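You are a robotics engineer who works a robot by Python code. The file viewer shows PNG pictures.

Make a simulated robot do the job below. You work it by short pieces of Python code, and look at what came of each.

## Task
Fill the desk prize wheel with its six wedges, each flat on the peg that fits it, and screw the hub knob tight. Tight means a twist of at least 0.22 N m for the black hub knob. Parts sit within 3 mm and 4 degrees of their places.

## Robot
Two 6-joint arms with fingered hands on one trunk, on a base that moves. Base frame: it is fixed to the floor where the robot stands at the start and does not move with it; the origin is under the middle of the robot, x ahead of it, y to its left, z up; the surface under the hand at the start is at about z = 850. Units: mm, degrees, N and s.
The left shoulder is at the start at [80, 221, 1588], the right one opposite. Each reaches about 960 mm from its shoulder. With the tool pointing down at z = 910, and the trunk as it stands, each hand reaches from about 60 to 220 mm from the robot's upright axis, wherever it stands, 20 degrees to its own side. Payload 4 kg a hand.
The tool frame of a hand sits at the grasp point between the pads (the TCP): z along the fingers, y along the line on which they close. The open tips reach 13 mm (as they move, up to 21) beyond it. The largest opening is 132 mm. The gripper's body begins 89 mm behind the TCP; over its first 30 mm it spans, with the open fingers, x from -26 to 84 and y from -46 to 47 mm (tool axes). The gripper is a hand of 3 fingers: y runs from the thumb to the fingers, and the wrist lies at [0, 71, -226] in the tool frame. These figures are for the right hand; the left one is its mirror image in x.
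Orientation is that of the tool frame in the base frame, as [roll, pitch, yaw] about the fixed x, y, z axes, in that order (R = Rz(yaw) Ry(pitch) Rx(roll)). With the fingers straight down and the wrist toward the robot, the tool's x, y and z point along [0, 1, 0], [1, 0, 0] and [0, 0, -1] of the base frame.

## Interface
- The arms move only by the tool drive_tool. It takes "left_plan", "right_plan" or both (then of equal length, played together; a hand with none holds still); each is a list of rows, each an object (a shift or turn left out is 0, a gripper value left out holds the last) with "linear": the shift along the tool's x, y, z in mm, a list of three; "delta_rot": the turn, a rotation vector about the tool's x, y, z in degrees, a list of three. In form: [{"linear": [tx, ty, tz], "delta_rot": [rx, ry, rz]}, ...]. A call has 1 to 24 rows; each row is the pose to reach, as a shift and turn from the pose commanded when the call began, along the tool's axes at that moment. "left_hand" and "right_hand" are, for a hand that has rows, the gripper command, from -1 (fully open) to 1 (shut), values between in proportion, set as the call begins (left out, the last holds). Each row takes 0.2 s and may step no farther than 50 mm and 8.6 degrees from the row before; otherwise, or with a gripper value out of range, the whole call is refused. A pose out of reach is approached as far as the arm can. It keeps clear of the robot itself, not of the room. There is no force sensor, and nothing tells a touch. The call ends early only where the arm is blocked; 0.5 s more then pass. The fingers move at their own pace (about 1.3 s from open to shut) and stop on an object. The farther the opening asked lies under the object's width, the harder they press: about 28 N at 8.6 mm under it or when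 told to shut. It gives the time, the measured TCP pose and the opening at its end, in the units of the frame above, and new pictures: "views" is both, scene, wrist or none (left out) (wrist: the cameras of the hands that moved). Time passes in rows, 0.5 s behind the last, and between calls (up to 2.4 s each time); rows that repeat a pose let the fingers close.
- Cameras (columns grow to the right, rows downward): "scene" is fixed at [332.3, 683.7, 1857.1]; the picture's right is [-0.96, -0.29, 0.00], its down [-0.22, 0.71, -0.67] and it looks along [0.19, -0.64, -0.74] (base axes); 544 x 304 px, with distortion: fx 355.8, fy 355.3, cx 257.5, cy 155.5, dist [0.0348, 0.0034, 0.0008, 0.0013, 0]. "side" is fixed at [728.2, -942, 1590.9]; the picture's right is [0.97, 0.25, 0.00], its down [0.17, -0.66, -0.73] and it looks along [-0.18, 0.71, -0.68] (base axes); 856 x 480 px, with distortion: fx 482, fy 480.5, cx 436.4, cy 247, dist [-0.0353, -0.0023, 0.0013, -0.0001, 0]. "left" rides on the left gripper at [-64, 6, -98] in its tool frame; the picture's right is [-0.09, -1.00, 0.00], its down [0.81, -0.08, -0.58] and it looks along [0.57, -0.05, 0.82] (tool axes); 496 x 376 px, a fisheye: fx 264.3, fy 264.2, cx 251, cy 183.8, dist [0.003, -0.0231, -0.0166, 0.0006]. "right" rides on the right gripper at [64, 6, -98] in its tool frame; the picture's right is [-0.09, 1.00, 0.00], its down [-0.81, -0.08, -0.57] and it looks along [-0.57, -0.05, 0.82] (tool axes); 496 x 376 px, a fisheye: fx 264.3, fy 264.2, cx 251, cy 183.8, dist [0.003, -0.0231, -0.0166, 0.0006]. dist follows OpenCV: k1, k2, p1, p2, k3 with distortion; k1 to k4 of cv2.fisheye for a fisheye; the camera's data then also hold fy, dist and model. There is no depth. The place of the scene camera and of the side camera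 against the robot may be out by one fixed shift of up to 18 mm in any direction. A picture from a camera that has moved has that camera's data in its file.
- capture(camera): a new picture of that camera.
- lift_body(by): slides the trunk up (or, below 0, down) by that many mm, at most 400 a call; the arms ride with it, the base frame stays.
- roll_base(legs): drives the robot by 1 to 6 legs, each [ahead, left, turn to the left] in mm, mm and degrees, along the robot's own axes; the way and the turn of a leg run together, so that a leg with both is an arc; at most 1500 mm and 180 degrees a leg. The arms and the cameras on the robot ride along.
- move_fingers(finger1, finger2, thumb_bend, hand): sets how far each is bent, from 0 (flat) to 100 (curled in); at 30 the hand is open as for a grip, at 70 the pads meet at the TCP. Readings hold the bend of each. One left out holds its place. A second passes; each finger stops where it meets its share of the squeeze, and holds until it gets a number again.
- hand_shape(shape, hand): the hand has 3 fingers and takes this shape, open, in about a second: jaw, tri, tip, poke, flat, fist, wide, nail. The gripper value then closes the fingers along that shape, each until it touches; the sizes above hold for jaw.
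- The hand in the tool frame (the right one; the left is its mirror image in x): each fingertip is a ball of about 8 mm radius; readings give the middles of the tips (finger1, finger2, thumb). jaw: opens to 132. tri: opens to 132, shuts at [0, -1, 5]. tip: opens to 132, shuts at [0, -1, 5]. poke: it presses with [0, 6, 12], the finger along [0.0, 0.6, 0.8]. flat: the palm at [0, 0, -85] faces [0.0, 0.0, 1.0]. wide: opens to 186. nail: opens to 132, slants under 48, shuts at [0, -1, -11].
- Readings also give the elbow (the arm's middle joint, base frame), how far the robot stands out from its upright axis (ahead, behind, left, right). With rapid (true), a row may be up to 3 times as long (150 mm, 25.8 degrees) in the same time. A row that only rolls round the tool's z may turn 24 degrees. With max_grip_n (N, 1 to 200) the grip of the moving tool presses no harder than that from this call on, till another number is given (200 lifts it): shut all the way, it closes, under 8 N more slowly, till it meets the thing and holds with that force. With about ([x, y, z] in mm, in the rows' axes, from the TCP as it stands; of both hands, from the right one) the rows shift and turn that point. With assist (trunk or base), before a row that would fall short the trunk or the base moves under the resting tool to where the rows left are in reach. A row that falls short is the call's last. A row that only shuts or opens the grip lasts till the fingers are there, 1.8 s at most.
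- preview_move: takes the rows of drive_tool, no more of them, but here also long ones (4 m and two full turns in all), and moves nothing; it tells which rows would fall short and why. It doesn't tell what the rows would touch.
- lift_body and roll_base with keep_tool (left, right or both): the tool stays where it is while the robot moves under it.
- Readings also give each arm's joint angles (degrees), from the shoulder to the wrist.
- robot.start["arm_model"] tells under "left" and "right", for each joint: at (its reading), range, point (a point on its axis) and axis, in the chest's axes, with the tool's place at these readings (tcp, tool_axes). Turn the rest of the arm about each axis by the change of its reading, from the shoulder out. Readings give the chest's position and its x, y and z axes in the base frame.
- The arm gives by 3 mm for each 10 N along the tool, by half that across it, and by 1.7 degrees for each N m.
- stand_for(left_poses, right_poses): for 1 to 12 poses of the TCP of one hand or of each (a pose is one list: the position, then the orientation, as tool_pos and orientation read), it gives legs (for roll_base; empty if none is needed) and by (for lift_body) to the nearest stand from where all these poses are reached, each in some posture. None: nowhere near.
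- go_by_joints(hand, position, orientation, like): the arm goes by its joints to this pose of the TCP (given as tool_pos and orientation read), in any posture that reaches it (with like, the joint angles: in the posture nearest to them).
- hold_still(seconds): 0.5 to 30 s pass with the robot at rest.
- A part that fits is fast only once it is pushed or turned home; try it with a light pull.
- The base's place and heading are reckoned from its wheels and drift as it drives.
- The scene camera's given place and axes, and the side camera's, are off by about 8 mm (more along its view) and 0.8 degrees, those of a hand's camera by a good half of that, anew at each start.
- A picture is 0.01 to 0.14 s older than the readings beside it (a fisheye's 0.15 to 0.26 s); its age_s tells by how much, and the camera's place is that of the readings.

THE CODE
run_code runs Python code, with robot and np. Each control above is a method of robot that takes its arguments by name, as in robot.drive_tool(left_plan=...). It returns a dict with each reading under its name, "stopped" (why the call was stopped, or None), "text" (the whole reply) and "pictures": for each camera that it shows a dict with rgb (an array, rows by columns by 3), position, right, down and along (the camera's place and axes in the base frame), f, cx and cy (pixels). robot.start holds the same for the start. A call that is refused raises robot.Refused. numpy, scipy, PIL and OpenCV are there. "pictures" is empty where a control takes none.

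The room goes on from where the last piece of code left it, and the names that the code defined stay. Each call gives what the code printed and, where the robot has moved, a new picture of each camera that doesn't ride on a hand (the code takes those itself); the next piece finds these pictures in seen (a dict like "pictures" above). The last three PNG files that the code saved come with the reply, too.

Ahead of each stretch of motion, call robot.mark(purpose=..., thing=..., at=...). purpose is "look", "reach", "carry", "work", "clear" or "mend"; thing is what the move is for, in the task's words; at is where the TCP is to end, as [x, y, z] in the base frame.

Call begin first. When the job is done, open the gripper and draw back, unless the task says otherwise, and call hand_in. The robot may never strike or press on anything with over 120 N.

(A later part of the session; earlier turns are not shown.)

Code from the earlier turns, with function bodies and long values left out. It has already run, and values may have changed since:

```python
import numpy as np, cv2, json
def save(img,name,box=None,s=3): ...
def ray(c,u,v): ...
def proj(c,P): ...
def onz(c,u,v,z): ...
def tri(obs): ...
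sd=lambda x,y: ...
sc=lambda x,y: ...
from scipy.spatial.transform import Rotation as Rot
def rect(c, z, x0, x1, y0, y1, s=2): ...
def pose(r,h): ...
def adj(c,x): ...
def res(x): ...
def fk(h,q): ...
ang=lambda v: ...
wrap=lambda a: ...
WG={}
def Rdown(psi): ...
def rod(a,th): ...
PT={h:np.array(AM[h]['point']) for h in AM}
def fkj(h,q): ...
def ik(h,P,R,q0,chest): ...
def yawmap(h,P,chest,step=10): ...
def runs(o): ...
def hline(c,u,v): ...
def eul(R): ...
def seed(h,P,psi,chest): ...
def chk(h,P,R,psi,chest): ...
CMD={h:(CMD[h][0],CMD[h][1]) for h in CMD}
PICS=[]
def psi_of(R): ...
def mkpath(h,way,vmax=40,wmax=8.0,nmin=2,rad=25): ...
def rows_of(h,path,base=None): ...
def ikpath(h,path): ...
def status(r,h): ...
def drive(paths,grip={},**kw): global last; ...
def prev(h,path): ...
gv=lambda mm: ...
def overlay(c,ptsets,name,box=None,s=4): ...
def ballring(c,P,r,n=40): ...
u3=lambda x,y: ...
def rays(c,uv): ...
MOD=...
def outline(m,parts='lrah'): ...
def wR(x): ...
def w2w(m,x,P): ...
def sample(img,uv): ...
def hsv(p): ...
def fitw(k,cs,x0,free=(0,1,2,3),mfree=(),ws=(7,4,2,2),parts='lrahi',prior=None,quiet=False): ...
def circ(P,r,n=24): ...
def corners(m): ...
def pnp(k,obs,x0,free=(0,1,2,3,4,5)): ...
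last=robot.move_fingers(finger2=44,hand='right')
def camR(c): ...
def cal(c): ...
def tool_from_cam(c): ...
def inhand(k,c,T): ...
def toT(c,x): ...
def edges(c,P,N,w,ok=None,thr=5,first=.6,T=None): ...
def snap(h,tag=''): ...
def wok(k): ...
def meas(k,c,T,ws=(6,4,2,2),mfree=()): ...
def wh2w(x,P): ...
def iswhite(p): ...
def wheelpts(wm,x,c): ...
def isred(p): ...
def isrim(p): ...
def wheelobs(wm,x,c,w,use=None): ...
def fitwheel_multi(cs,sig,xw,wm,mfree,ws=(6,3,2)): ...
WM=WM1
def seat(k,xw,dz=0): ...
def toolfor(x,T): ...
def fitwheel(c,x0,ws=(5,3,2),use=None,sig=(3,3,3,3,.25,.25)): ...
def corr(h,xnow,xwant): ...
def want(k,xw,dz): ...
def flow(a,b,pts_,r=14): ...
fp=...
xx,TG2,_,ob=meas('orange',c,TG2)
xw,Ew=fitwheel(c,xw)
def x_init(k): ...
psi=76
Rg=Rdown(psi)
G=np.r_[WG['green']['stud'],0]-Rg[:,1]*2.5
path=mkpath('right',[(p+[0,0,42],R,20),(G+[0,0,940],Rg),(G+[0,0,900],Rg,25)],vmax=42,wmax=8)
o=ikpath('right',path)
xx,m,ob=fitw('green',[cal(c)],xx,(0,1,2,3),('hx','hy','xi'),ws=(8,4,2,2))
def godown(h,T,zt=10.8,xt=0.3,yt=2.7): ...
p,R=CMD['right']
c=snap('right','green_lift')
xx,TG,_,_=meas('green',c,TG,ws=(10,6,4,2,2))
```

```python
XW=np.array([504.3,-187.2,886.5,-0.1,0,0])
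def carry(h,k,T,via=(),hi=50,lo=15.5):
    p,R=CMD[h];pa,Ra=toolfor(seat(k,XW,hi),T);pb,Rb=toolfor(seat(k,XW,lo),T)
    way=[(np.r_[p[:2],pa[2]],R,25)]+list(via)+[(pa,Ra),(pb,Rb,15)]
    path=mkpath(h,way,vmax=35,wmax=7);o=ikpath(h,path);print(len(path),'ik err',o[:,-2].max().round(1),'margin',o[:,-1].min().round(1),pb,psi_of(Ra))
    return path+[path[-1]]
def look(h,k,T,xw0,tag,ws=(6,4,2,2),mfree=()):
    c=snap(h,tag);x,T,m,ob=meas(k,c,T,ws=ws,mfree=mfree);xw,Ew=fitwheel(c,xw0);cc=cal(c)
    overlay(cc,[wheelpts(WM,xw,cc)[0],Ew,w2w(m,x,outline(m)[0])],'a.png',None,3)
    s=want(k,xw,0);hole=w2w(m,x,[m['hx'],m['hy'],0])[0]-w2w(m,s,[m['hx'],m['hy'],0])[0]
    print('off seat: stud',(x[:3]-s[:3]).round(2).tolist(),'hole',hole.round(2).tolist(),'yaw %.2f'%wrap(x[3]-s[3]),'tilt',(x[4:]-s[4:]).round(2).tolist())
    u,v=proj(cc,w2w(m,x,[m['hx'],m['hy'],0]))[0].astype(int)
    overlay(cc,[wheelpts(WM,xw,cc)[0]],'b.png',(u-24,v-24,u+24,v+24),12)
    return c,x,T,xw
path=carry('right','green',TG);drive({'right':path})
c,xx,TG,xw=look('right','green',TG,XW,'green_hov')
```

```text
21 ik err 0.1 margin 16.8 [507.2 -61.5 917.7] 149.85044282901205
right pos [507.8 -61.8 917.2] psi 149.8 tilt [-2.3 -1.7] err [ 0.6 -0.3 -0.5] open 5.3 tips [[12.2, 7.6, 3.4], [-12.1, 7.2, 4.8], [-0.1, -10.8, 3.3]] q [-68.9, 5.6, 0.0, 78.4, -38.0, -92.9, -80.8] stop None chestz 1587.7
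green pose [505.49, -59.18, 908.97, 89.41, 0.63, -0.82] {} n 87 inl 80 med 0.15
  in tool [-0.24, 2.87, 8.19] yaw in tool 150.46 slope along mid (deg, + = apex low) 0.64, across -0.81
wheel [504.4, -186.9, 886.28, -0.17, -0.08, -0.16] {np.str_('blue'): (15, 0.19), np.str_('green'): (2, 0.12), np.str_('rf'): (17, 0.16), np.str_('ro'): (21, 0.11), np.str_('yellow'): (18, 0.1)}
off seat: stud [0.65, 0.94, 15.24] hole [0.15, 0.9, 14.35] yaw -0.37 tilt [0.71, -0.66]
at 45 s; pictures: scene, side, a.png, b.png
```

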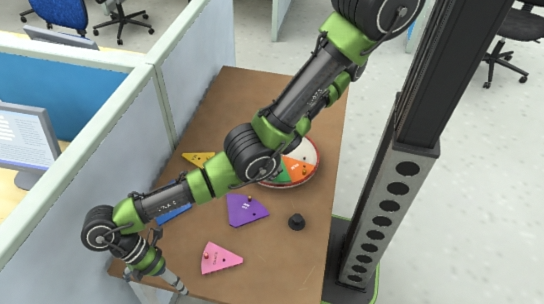

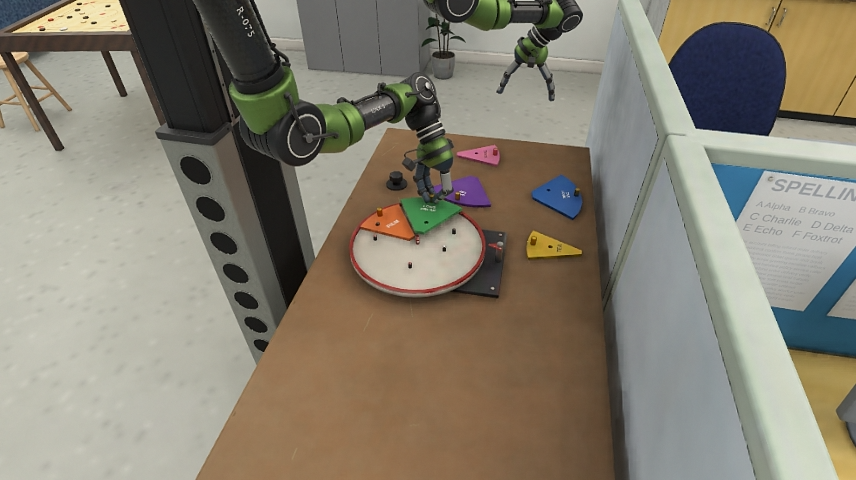

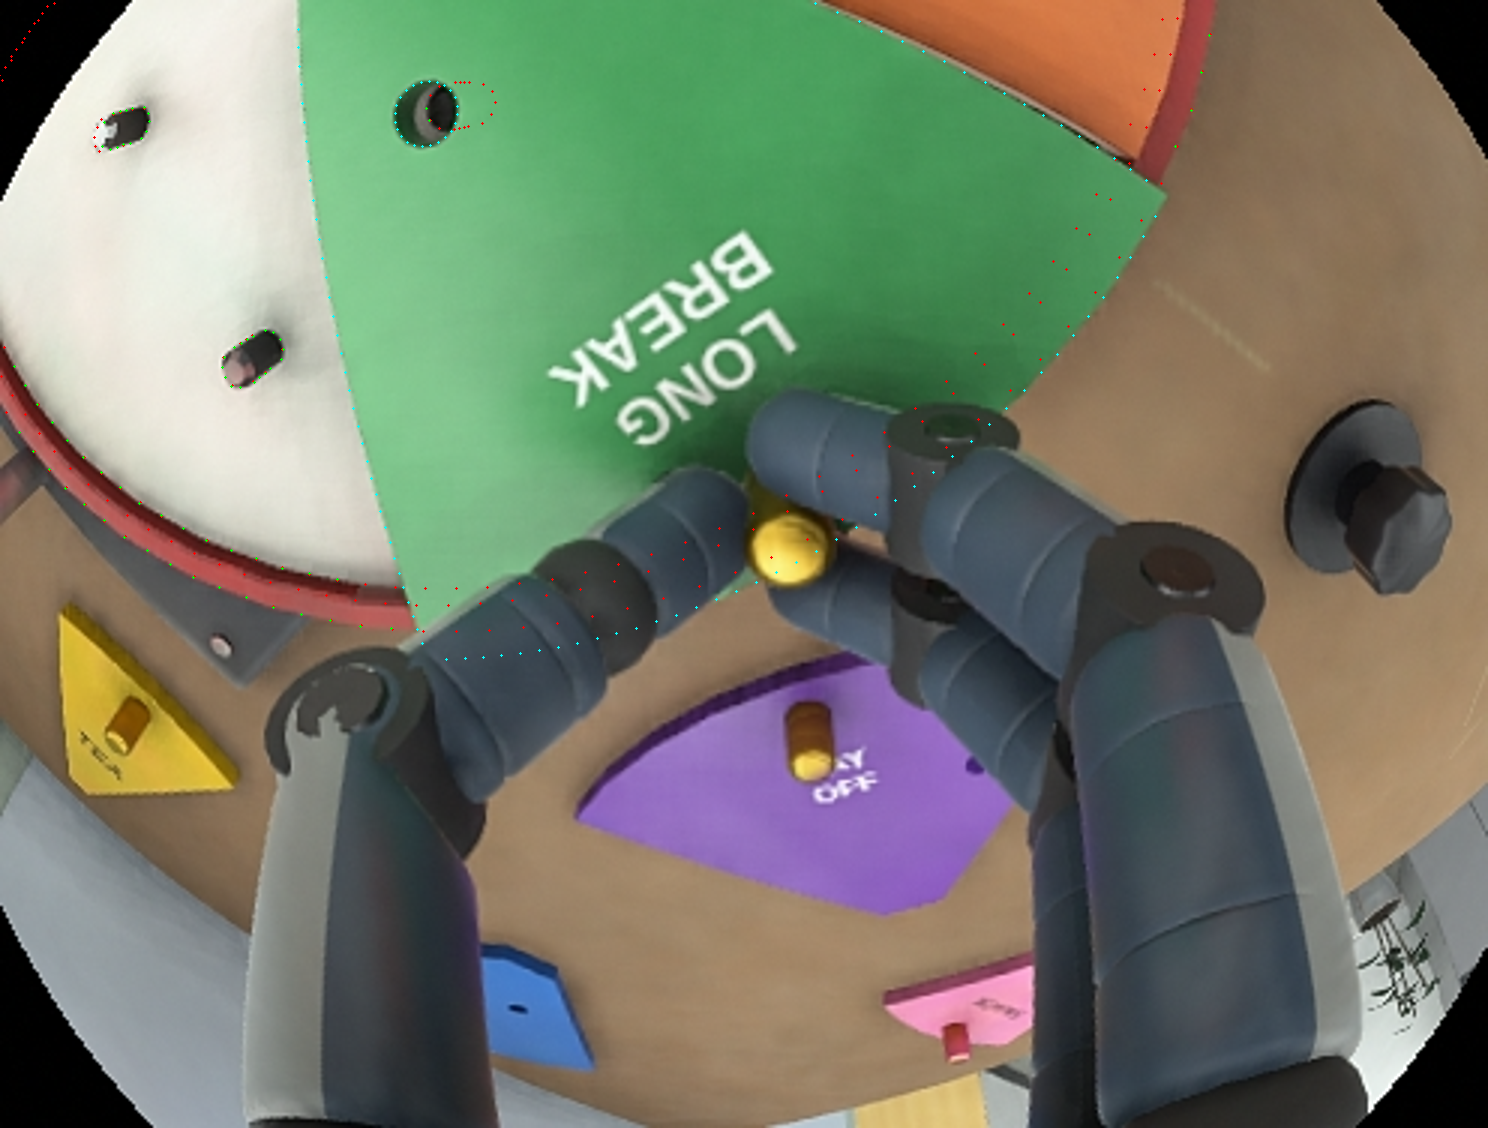

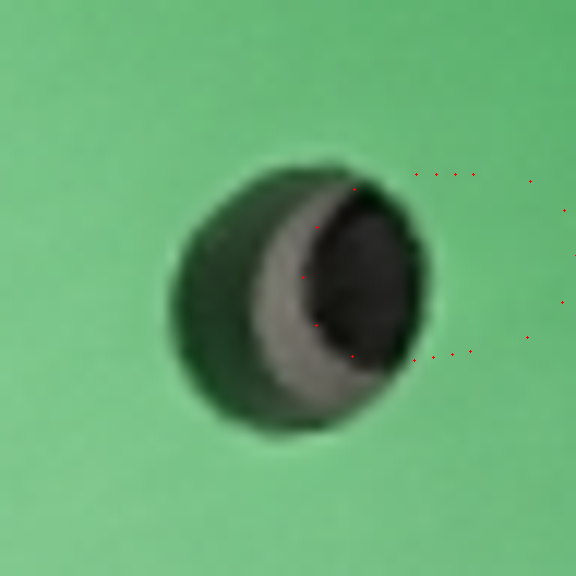

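```python
def neighbour(k,c,xw,ws=(4,3,2)):
    x0=want(k,xw,0);x,m,ob=fitw(k,[cal(c) if 'h' in c else c],x0,(0,1,3),(),ws=ws,prior=(x0,np.array([2,2,2,2,2,2.])),quiet=True)
    m=MOD[k];a=np.radians(x0[3]);u=np.array([np.cos(a),np.sin(a),0]);v=np.array([-u[1],u[0],0])
    d=w2w(m,x,[[m['xi'],0,0],[m['R'],0,0]])-w2w(m,x0,[[m['xi'],0,0],[m['R'],0,0]])
    print('  placed',k,'n',ob[0][3].sum(),'radial %.2f  lateral(ccw) inner %.2f outer %.2f  yaw %.2f'%(d[0]@u,d[0]@v,d[1]@v,wrap(x[3]-x0[3])));return x
neighbour('orange',c,xw)
def lower(h,k,x,xw,dz,adj_=(0,0,0),mid=None):
    def tg(z):
        t=want(k,xw,z);t[:2]+=adj_[:2];t[3]+=adj_[2];return corr(h,x,t)
    way=([tg(mid)] if mid is not None else [])+[tg(dz)]
    path=mkpath(h,way,vmax=4);drive({h:path+[path[-1]]})
lower('right','green',xx,xw,9,mid=13.5)
c,xx,TG,xw=look('right','green',TG,xw,'green_mid');neighbour('orange',c,xw)
```

```text
placed orange n 26 radial 0.82  lateral(ccw) inner -0.50 outer 0.83  yaw 0.63
right pos [506.  -62.1 910.4] psi 150.3 tilt [-2.5 -2.4] err [-0.6  0.2 -1.1] open 5.3 tips [[12.2, 7.6, 3.4], [-12.1, 7.2, 4.8], [-0.1, -10.8, 3.3]] q [-68.9, 6.2, 0.0, 76.6, -38.0, -92.1, -80.9] stop None chestz 1587.7
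green pose [504.03, -60.7, 903.01, 89.79, -0.03, -0.43] {} n 85 inl 79 med 0.16
  in tool [-0.27, 2.8, 8.17] yaw in tool 150.51 slope along mid (deg, + = apex low) -0.03, across -0.43
wheel [503.14, -187.5, 886.86, -0.3, -0.15, -0.28] {np.str_('blue'): (13, 0.18), np.str_('rf'): (16, 0.12), np.str_('ro'): (27, 0.2), np.str_('yellow'): (18, 0.17)}
off seat: stud [0.15, 0.02, 8.74] hole [0.34, 0.04, 8.61] yaw 0.14 tilt [0.11, -0.15]
  placed orange n 26 radial 1.03  lateral(ccw) inner -0.56 outer 1.02  yaw 0.75
at 46 s; pictures: scene, side, a.png, b.png
```

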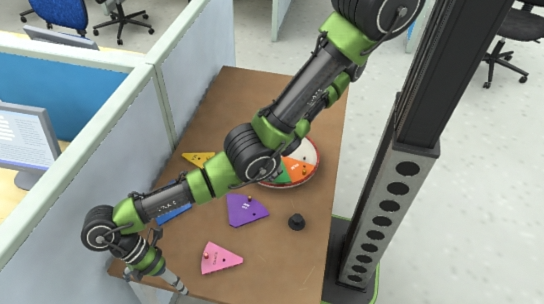

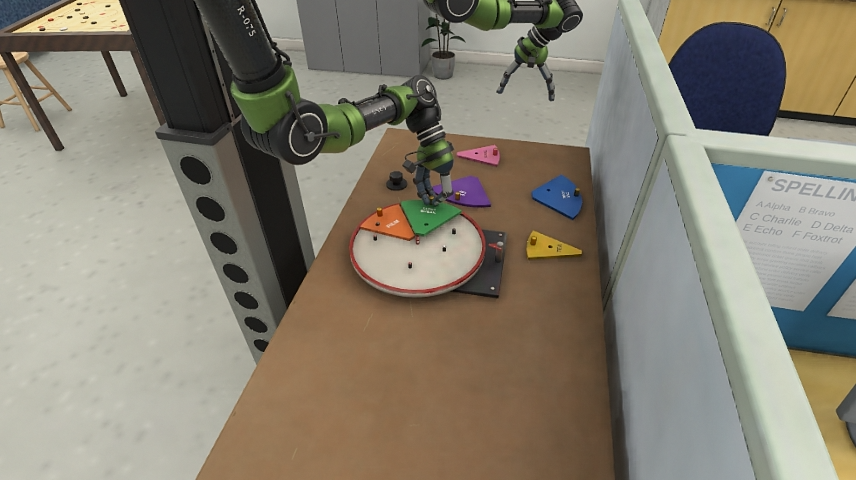

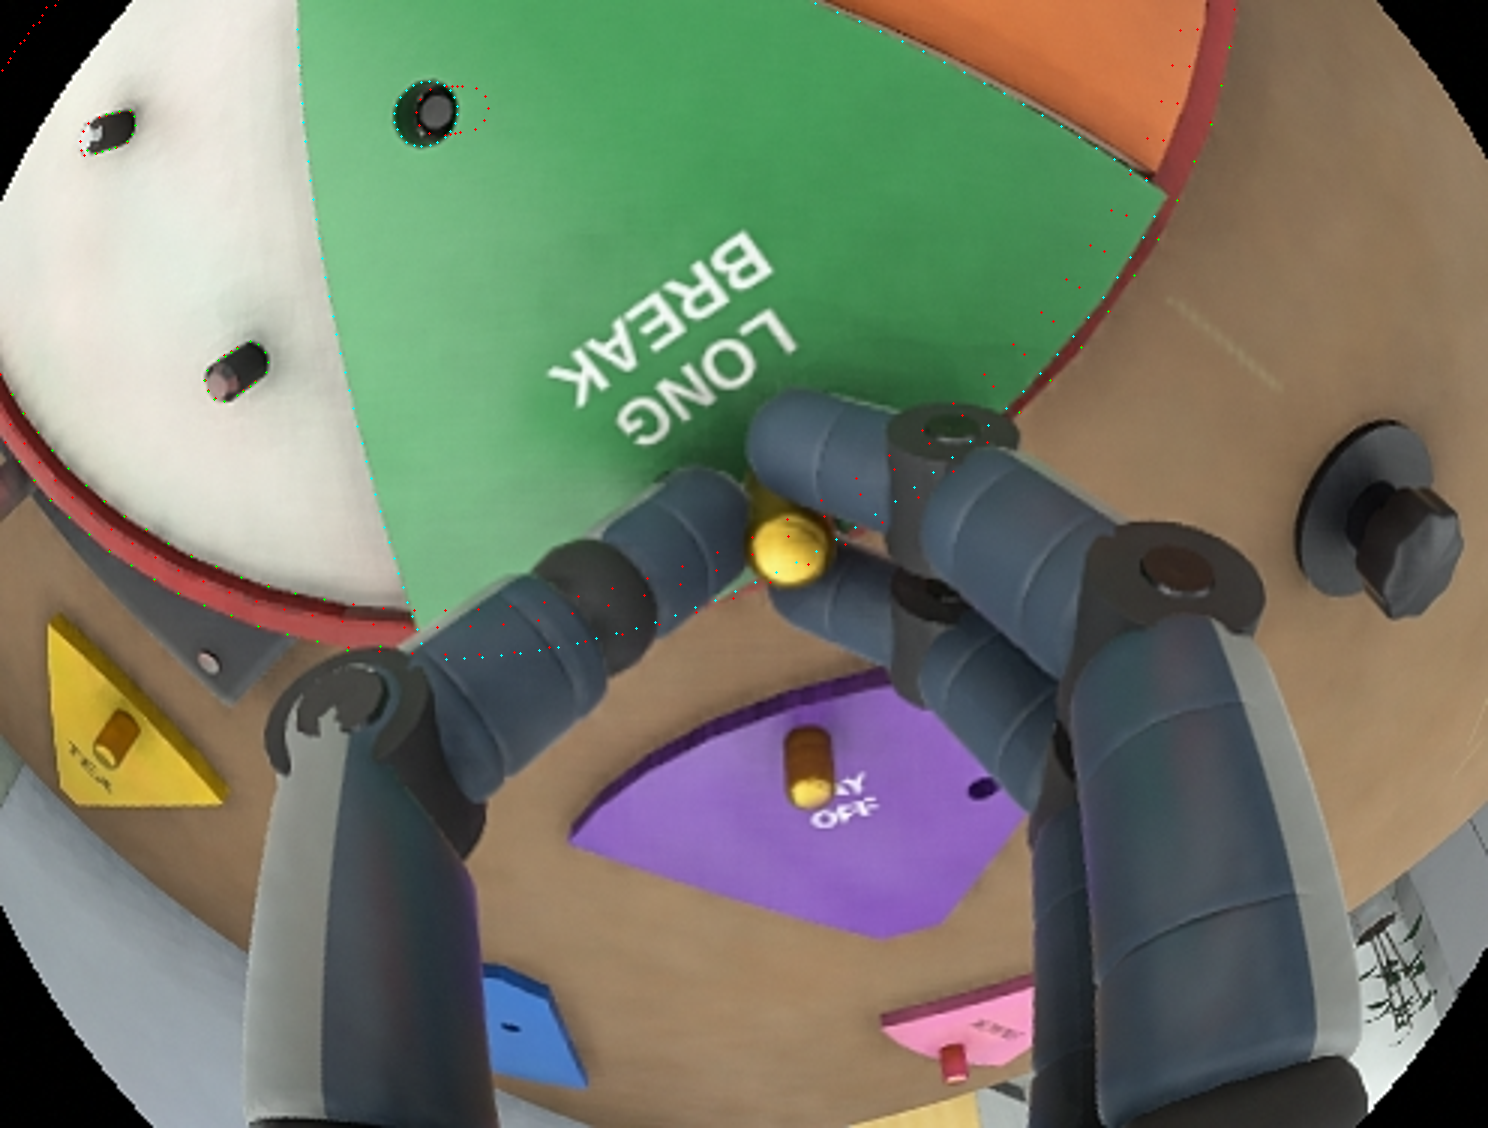

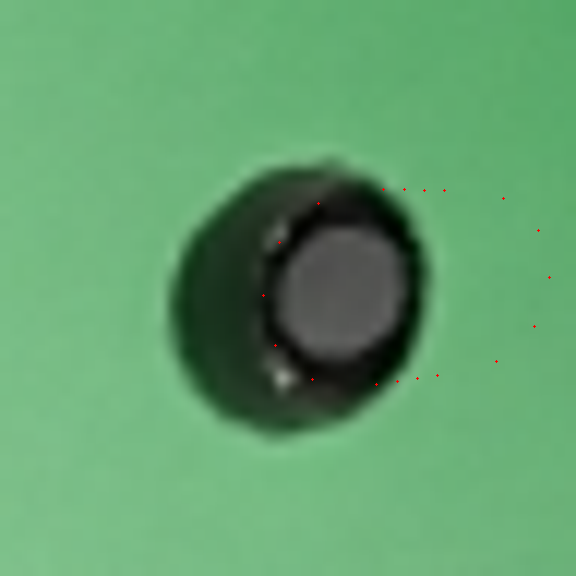

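```python
lower('right','green',xx,xw,0.0)
c,xx,TG,xw=look('right','green',TG,xw,'green_in');neighbour('orange',c,xw)
```

```text
right pos [507.4 -62.6 903. ] psi 150.3 tilt [-2.6 -2.3] err [ 0.9 -0.3  0.3] open 5.3 tips [[12.2, 7.6, 3.4], [-12.1, 7.2, 4.8], [0.7, -10.3, 2.0]] q [-68.8, 6.4, 0.0, 75.0, -37.9, -90.9, -80.1] stop None chestz 1587.7
green pose [505.12, -60.27, 895.07, 89.34, -0.12, -0.51] {} n 88 inl 80 med 0.11
  in tool [-0.21, 2.97, 8.14] yaw in tool 150.96 slope along mid (deg, + = apex low) -0.11, across -0.51
wheel [503.62, -186.12, 886.7, -0.34, -0.15, -0.36] {np.str_('blue'): (9, 0.14), np.str_('rf'): (15, 0.13), np.str_('ro'): (28, 0.19), np.str_('yellow'): (18, 0.11)}
off seat: stud [0.67, -0.92, 0.95] hole [0.31, -0.95, 0.93] yaw -0.26 tilt [0.03, -0.15]
  placed orange n 26 radial 1.04  lateral(ccw) inner -0.29 outer 1.52  yaw 0.85
at 48 s; pictures: scene, side, a.png, b.png
```

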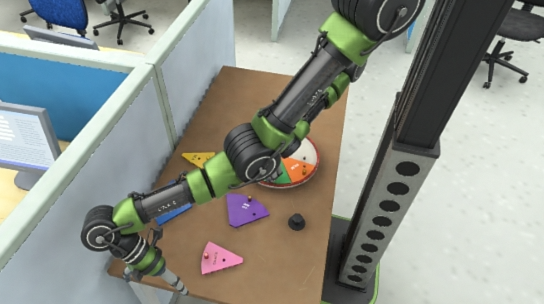

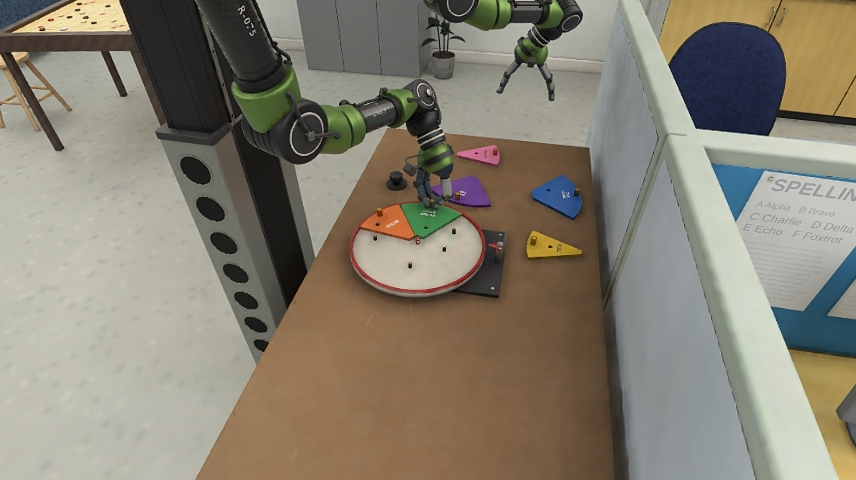

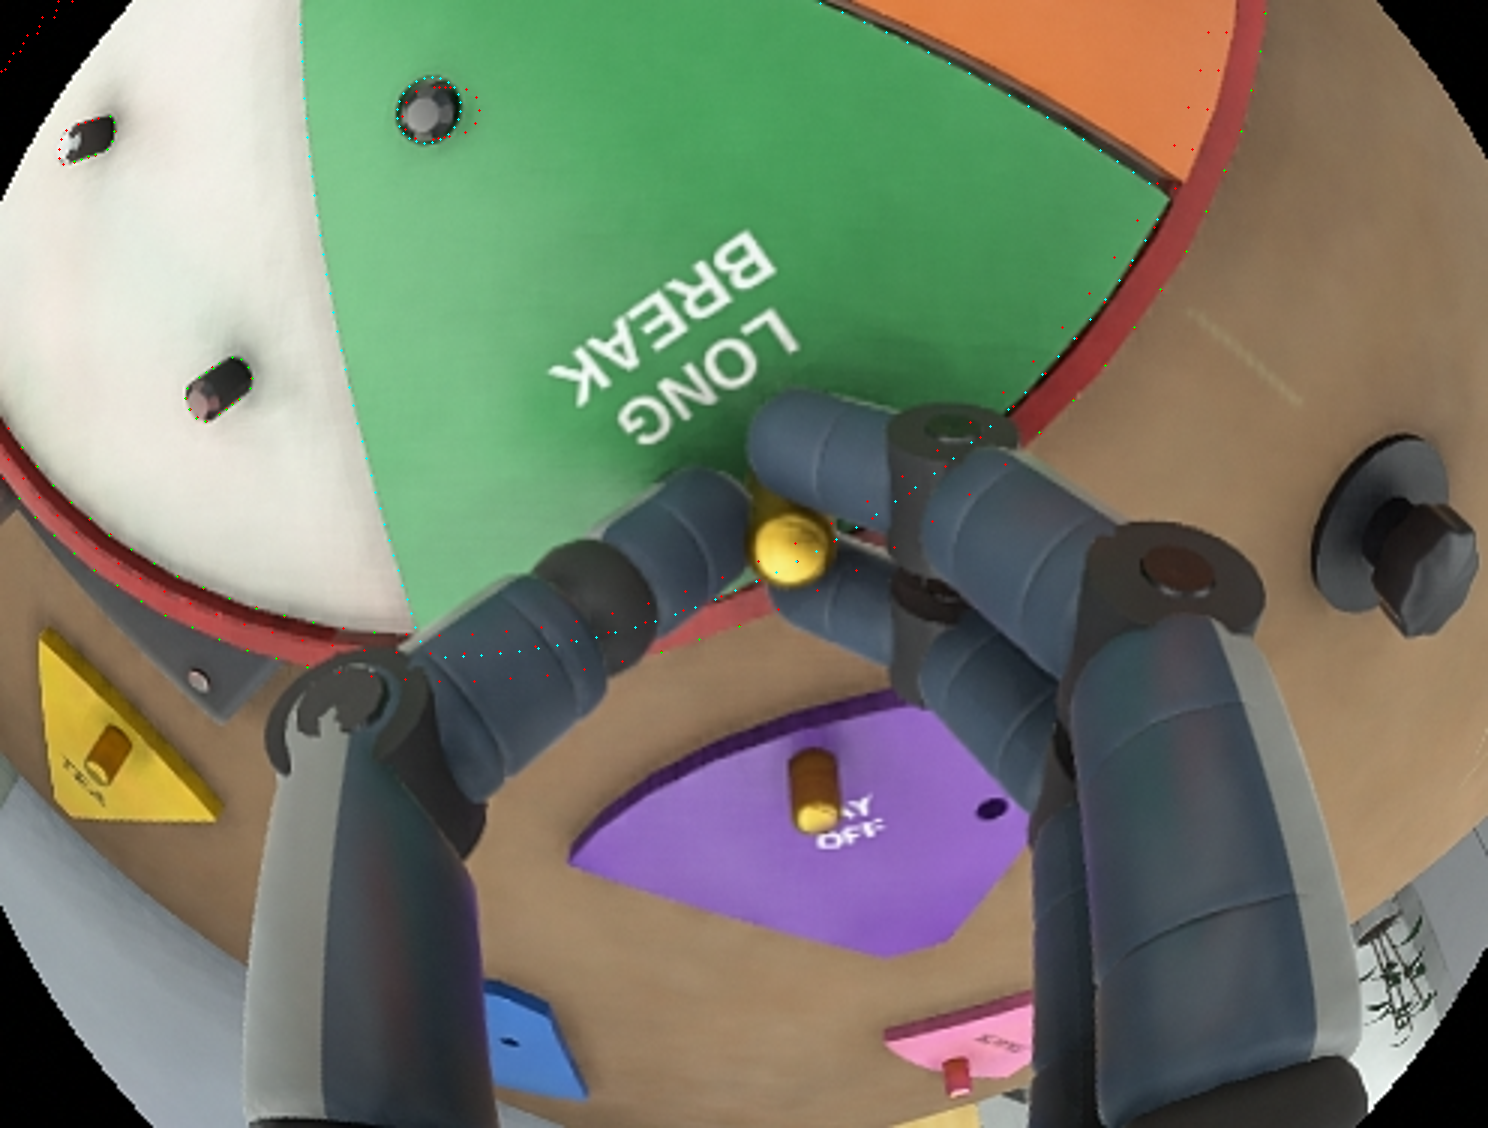

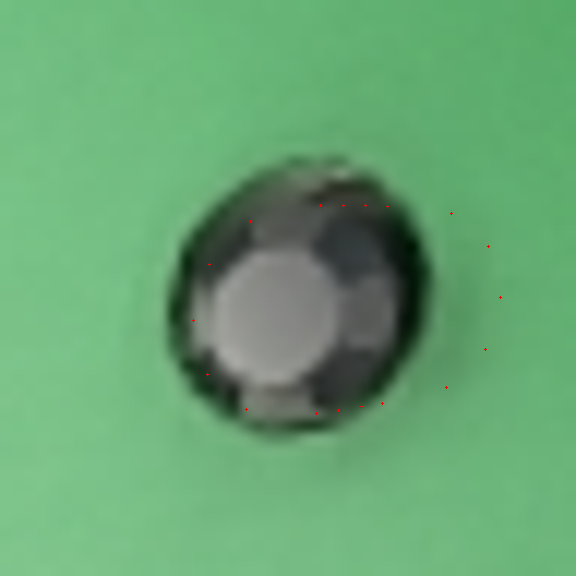

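```python
def release(h,k):
    p,R=CMD[h];robot.mark(purpose='clear',thing=k+' wedge',at=(p+[0,0,45]).round(0).tolist())
    drive({h:[(p+[0,0,.3],R),(p+[0,0,1.5],R)]},{h:gv(17)})
release('right','green')
c,xx,_,xw=look('right','green',TG,xw,'green_out');neighbour('green',c,xw);neighbour('orange',c,xw)
def fixtilt(h,path,want_m=4):
    ch=np.array(last['chest position']);sh=ch+PT[h][1];q=np.array(last[h+'_joint angles'],float);need=[];axs=[]
    for p,R in path:
        a=np.radians(ang(p-sh));ax=np.array([np.sin(a),-np.cos(a),0]);axs.append(ax)
        for t in np.arange(0,30,1.):
            qn,e,m,ps=ik(h,p,rod(ax,np.radians(t))@R,q,ch)
            if e<1 and m>want_m and qn[3]>15:break
        q=qn;need.append(t)
    need=np.array(need);n=len(need);sm=np.array([max(need[j]*np.cos(min(abs(i-j)/6,1)*np.pi/2)**2 for j in range(n)) for i in range(n)])
    return [(p,rod(ax,np.radians(t))@R) for (p,R),ax,t in zip(path,axs,sm)],need,sm
def steps(h,path):
    P=[CMD[h]]+path;return max(np.linalg.norm(a[0]-b[0]) for a,b in zip(P,P[1:])),max(np.degrees(Rot.from_matrix(a[1].T@b[1]).magnitude()) for a,b in zip(P,P[1:]))
def wrists(path): return np.array([p+R@[0,71,-226] for p,R in path])
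Rg=Rdown(52);G=np.r_[WG['yellow']['stud'],0]-Rg[:,1]*2.5+[0.5,0,0]
pl_=mkpath('left',[([700,250,945],Rdown(50)),(G+[0,0,940],Rg),(G+[0,0,903],Rg,25)],vmax=40,wmax=7)
pl_,need,sm=fixtilt('left',pl_);print(len(pl_),need,sm,steps('left',pl_));print(np.c_[ikpath('left',pl_),wrists(pl_)])
p,R=CMD['right']
pr_=mkpath('right',[(p+[0,0,45],R,20),([560,-690,975],Rdown(70))],vmax=45,wmax=8);print(len(pr_),ikpath('right',pr_)[:,-2:].T)
print(prev('left',pl_));print(prev('right',pr_))
```

```text
right pos [507.1 -63.7 902.6] psi 150.2 tilt [-3.2 -2.4] err [ 0.6 -1.4 -1.6] open 18.3 tips [[11.8, 17.1, 6.1], [-11.9, 16.5, 6.5], [0.3, -18.8, 4.0]] q [-68.6, 6.5, 0.0, 75.0, -37.6, -91.1, -80.6] stop None chestz 1587.7
green pose [502.64, -59.9, 893.35, 91.13, -0.32, -0.18] {} n 91 inl 81 med 0.12
  in tool [-0.38, 5.68, 9.78] yaw in tool 149.16 slope along mid (deg, + = apex low) -0.32, across -0.17
wheel [504.18, -186.54, 886.76, -0.3, -0.22, -0.32] {np.str_('blue'): (10, 0.11), np.str_('rf'): (14, 0.15), np.str_('ro'): (30, 0.23), np.str_('yellow'): (18, 0.11)}
off seat: stud [-2.29, -0.14, -0.77] hole [-0.28, 0.06, -0.64] yaw 1.49 tilt [-0.1, 0.14]
  placed green n 91 radial 0.22  lateral(ccw) inner -0.33 outer 2.80  yaw 1.48
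  placed orange n 27 radial 0.94  lateral(ccw) inner -0.63 outer 1.61  yaw 1.06
20 [10. 15. 18. 20. 20. 20. 19. 17. 15. 14. 13. 10.  7.  3.  0.  0.  0.  0.  0.  0.] [14.  16.8 18.7 20.  20.  20.  19.  17.7 15.9 14.  13.1 12.1  9.8  7.5  5.3  3.5  1.8  0.8  0.2  0. ] (np.float64(39.86702463030447), np.float64(14.172463874728816))
[[  39.4   20.8   69.4  -25.6 -108.7  -38.3    0.     6.3  699.8  365.5 1216.1]
 [  38.2   18.    73.   -21.4 -109.4  -30.7    0.     5.6  693.3  347.3 1212.5]
 [  37.1   15.7   75.6  -16.3 -110.1  -22.6    0.     4.9  688.3  331.1 1208.4]
 [  35.9   13.6   77.7  -10.6 -110.4  -14.3    0.     4.6  683.6  316.  1203.8]
 [  34.9   12.5   78.5   -5.  -110.9   -6.7    0.     4.1  682.4  304.9 1199.2]
 [  33.9   11.2   79.3    0.7 -110.7    1.     0.     4.3  680.4  293.6 1194. ]
 [  32.8   10.6   79.2    6.4 -110.5    8.7    0.     4.5  681.4  284.2 1188.4]
 [  31.4   10.    79.    11.7 -110.    16.1    0.     5.   683.3  273.  1182.6]
 [  28.5    9.3   79.3   15.6 -110.3   21.9    0.     4.7  690.7  251.2 1179.5]
 [  24.2    8.6   80.    18.7 -110.9   26.9    0.     4.1  701.   219.8 1178.1]
 [  20.     7.8   80.8   21.6 -110.4   31.6    0.     4.6  708.3  188.1 1176.6]
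 [  15.5    7.4   81.    24.4 -109.4   36.3    0.     5.6  716.1  155.9 1175.1]
 [  10.9    8.5   79.3   27.  -109.1   41.7    0.     5.9  730.1  123.6 1173.4]
 [   6.2   10.    77.2   29.5 -108.2   47.     0.     6.8  744.1   89.5 1171.7]
 [   1.5   12.    74.2   31.6 -107.    52.1    0.     8.   758.1   53.7 1170. ]
 [  -3.1   14.1   71.    33.3 -105.    56.7    0.    10.   770.1   16.8 1168.5]
 [  -7.7   17.    66.7   34.8 -102.6   61.     0.    12.4  782.2  -23.  1166.8]
 [ -10.2   19.4   61.3   35.3  -99.5   62.     0.    15.5  788.8  -45.1 1155.9]
 [ -10.4   21.2   55.1   35.   -96.2   60.     0.    18.8  791.1  -47.6 1136.1]
 [ -10.4   21.9   52.8   34.9  -95.    59.2    0.2   20.   791.9  -47.8 1129. ]]
18 [[ 0.1  0.   0.   0.   0.   0.   0.   0.   0.   0.1  0.   0.   0.   0.   0.   0.   0.   0. ]
 [22.9 20.3 17.7 15.4 14.  13.5 13.9 15.3 17.7 20.9 24.5 27.8 30.6 32.4 33.3 33.6 33.4 33.3]]
every row is in reach
left fingertips at the last pose, as now bent (base frame): [[804.0, -53.0, 898.0], [785.0, -38.0, 898.0], [702.0, -163.0, 898.0]]
every row is in reach
right fingertips at the last pose, as now bent (base frame): [[555.0, -670.0, 970.0], [578.0, -678.0, 971.0], [554.0, -707.0, 972.0]]
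at 49 s; pictures: scene, side, a.png, b.png
```

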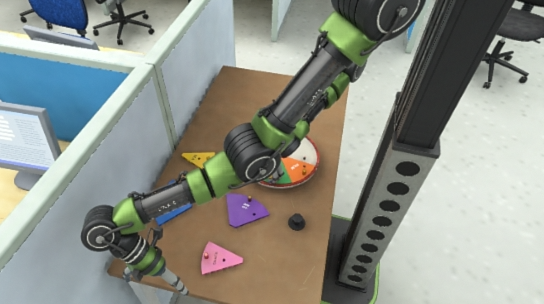

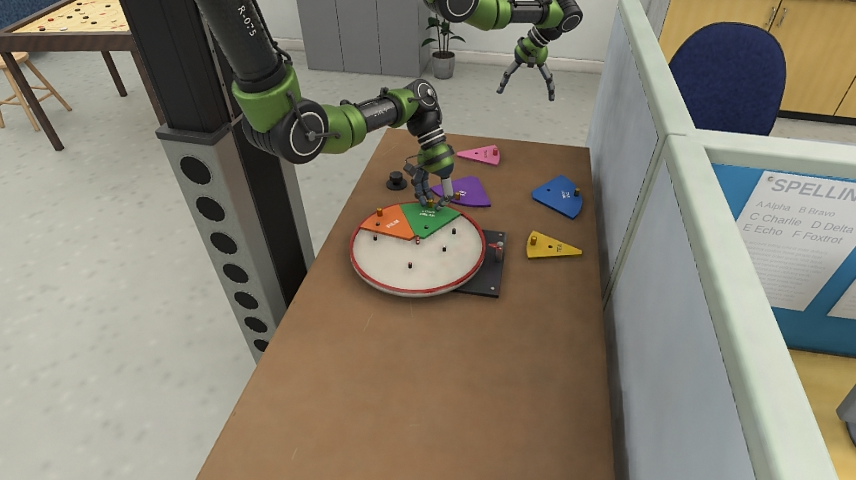

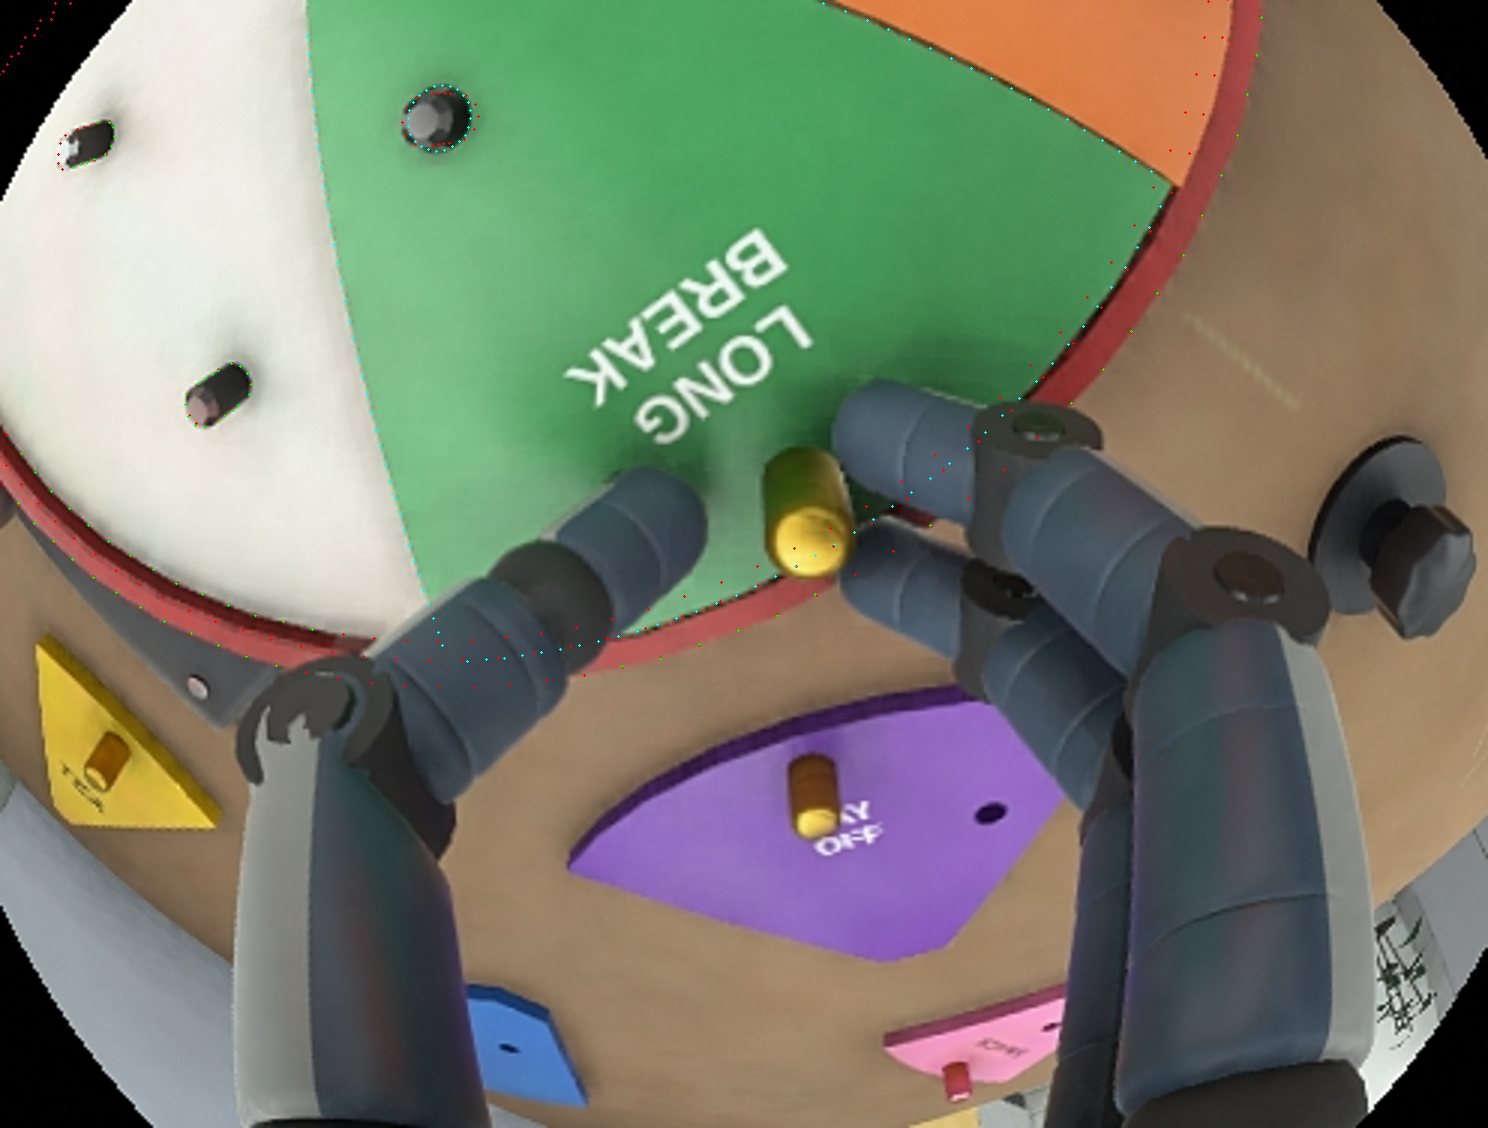

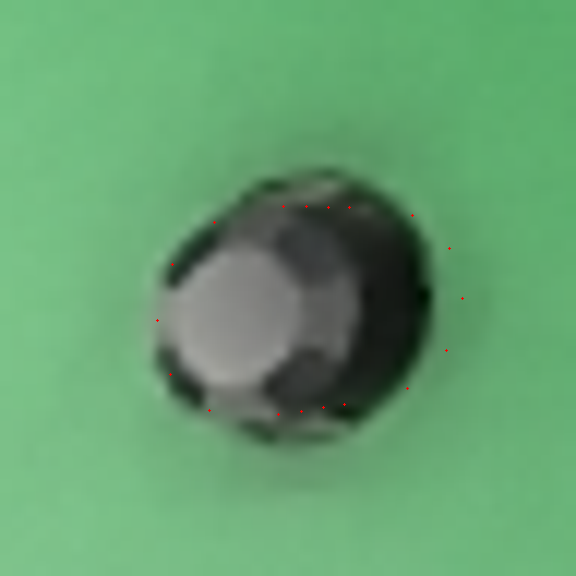

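```python
pl_=mkpath('left',[([690,385,938],Rdown(14),25),([750,265,935],Rdown(56)),(G+[0,0,935],Rg),(G+[0,0,903],Rg,25)],vmax=40,wmax=7)
pl_,need,sm=fixtilt('left',pl_,2.5);print(len(pl_),need,sm,steps('left',pl_));print(np.c_[ikpath('left',pl_),wrists(pl_)])
print(prev('left',pl_))
```

```text
21 [0. 0. 0. 0. 0. 0. 0. 0. 0. 0. 0. 0. 0. 0. 0. 0. 0. 0. 0. 0. 0.] [0. 0. 0. 0. 0. 0. 0. 0. 0. 0. 0. 0. 0. 0. 0. 0. 0. 0. 0. 0. 0.] (np.float64(39.867525732811984), np.float64(6.999999999999985))
[[  40.1   33.5   47.2  -25.5 -112.2  -41.3    0.     2.8  741.4  408.3 1205.3]
 [  39.3   36.5   38.7  -21.3 -109.5  -33.     0.     5.5  749.6  405.7 1186.9]
 [  38.5   40.9   27.4  -16.7 -105.   -24.4    0.2   10.   757.5  401.8 1169.7]
 [  37.3   43.3   21.6  -11.6 -103.5  -16.3    0.    11.5  765.1  392.5 1163.6]
 [  36.1   42.3   23.5   -6.5 -105.5   -9.1    0.     9.5  771.3  381.1 1163.1]
 [  34.7   40.9   26.1   -0.9 -107.1   -1.2    0.     7.9  777.   368.6 1162.6]
 [  33.4   39.5   28.8    4.4 -108.1    6.5    0.     6.9  781.6  356.2 1162.1]
 [  32.1   37.9   31.6    9.8 -108.4   14.5    0.     6.6  785.4  343.2 1161.7]
 [  30.6   35.9   35.2   15.1 -108.3   22.7    0.     6.7  788.6  327.2 1161.2]
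 [  27.9   31.9   42.2   18.5 -109.8   28.5    0.1    5.2  789.8  298.6 1161. ]
 [  24.1   27.5   49.6   20.9 -111.5   32.9    0.1    3.5  790.1  258.6 1161. ]
 [  20.2   24.3   54.7   23.2 -112.    37.1    0.     3.   790.3  220.4 1161. ]
 [  15.9   21.8   58.6   25.5 -111.7   41.4    0.     3.3  790.6  180.2 1161. ]
 [  11.7   20.    61.3   27.6 -110.8   45.5    0.     4.2  790.8  142.1 1161. ]
 [   7.3   18.8   63.    29.5 -109.4   49.4    0.     5.6  791.   103.9 1161. ]
 [   2.6   18.2   63.9   31.4 -107.6   53.4    0.     7.4  791.2   63.7 1161. ]
 [  -1.9   18.2   63.9   32.9 -105.4   57.     0.     9.6  791.5   25.5 1161. ]
 [  -6.6   18.8   63.    34.4 -102.8   60.5    0.    12.2  791.7  -14.7 1161. ]
 [  -9.8   20.    60.3   35.1  -99.8   61.9    0.    15.2  791.8  -42.6 1154.7]
 [ -10.4   21.4   54.8   35.   -96.3   60.     0.    18.7  791.9  -47.8 1136. ]
 [ -10.4   21.9   52.8   34.9  -95.    59.2    0.2   20.   791.9  -47.8 1129. ]]
every row is in reach
left fingertips at the last pose, as now bent (base frame): [[804.0, -53.0, 898.0], [785.0, -38.0, 898.0], [702.0, -163.0, 898.0]]
at 49 s; pictures: scene, side
```

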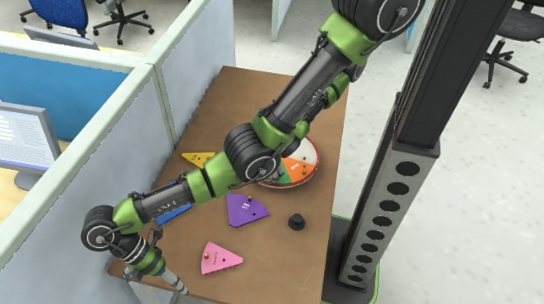

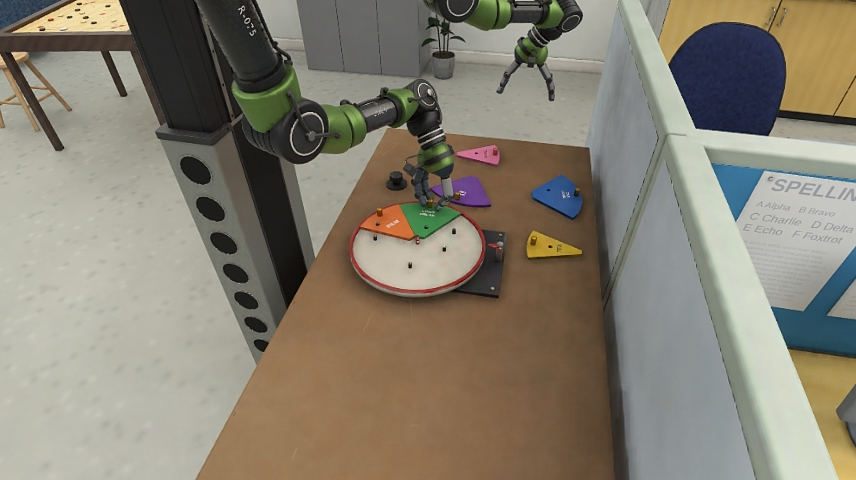

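```python
robot.mark(purpose='reach',thing='yellow wedge',at=[float(G[0]),float(G[1]),874])
drive({'right':pr_,'left':pl_},{'left':gv(30),'right':gv(30)})
c=snap('left','yellow_lo')
xx,m,ob=fitw('yellow',[cal(c)],x_init('yellow'),(0,1,2,3),(),ws=(12,8,4,2),parts='lra')
xx,m,ob=fitw('yellow',[cal(c)],xx,(0,1,2,3,4,5),('hx','hy'),ws=(8,4,2,2))
print(toT(c,xx)[0],tool_from_cam(c)[0]);overlay(cal(c),[w2w(m,xx,outline(m,'lrahi')[0]),ob[0][1][ob[0][3]],circ(xx[:3],6),circ(xx[:3]+[0,0,18],6)],'a.png',None,3)
```

```text
right pos [ 561.8 -692.2  973.7] psi 69.9 tilt [ 0.1 -0.3] err [ 1.8 -2.2 -1.3] open 30.0 tips [[11.9, 22.1, 5.2], [-12.4, 22.7, 4.4], [0.7, -24.7, 3.8]] q [38.1, -4.3, 0.0, 99.1, -38.2, -82.0, -106.8] stop None chestz 1587.0
left pos [ 751.4 -104.8  901. ] psi 52.2 tilt [0.1 0. ] err [ 3.2 -1.  -2. ] open 30.8 tips [[-11.5, 23.0, 5.4], [11.2, 23.6, 4.7], [0.5, -24.3, 4.3]] q [-9.8, 21.4, 0.0, 53.9, 34.9, -95.4, 59.0] stop None chestz 1587.0
yellow pose [744.17, -98.21, 860.48, 178.12, 0.0, 0.0] {} n 96 inl 88 med 0.14
yellow pose [744.79, -98.24, 861.35, 178.44, -0.65, 1.59] {'hx': 88.95, 'hy': 0.02} n 122 inl 113 med 0.08
[ 6.8  0.9 40.6] [ 749.7 -103.   901.9]
at 54 s; pictures: scene, side, a.png
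```

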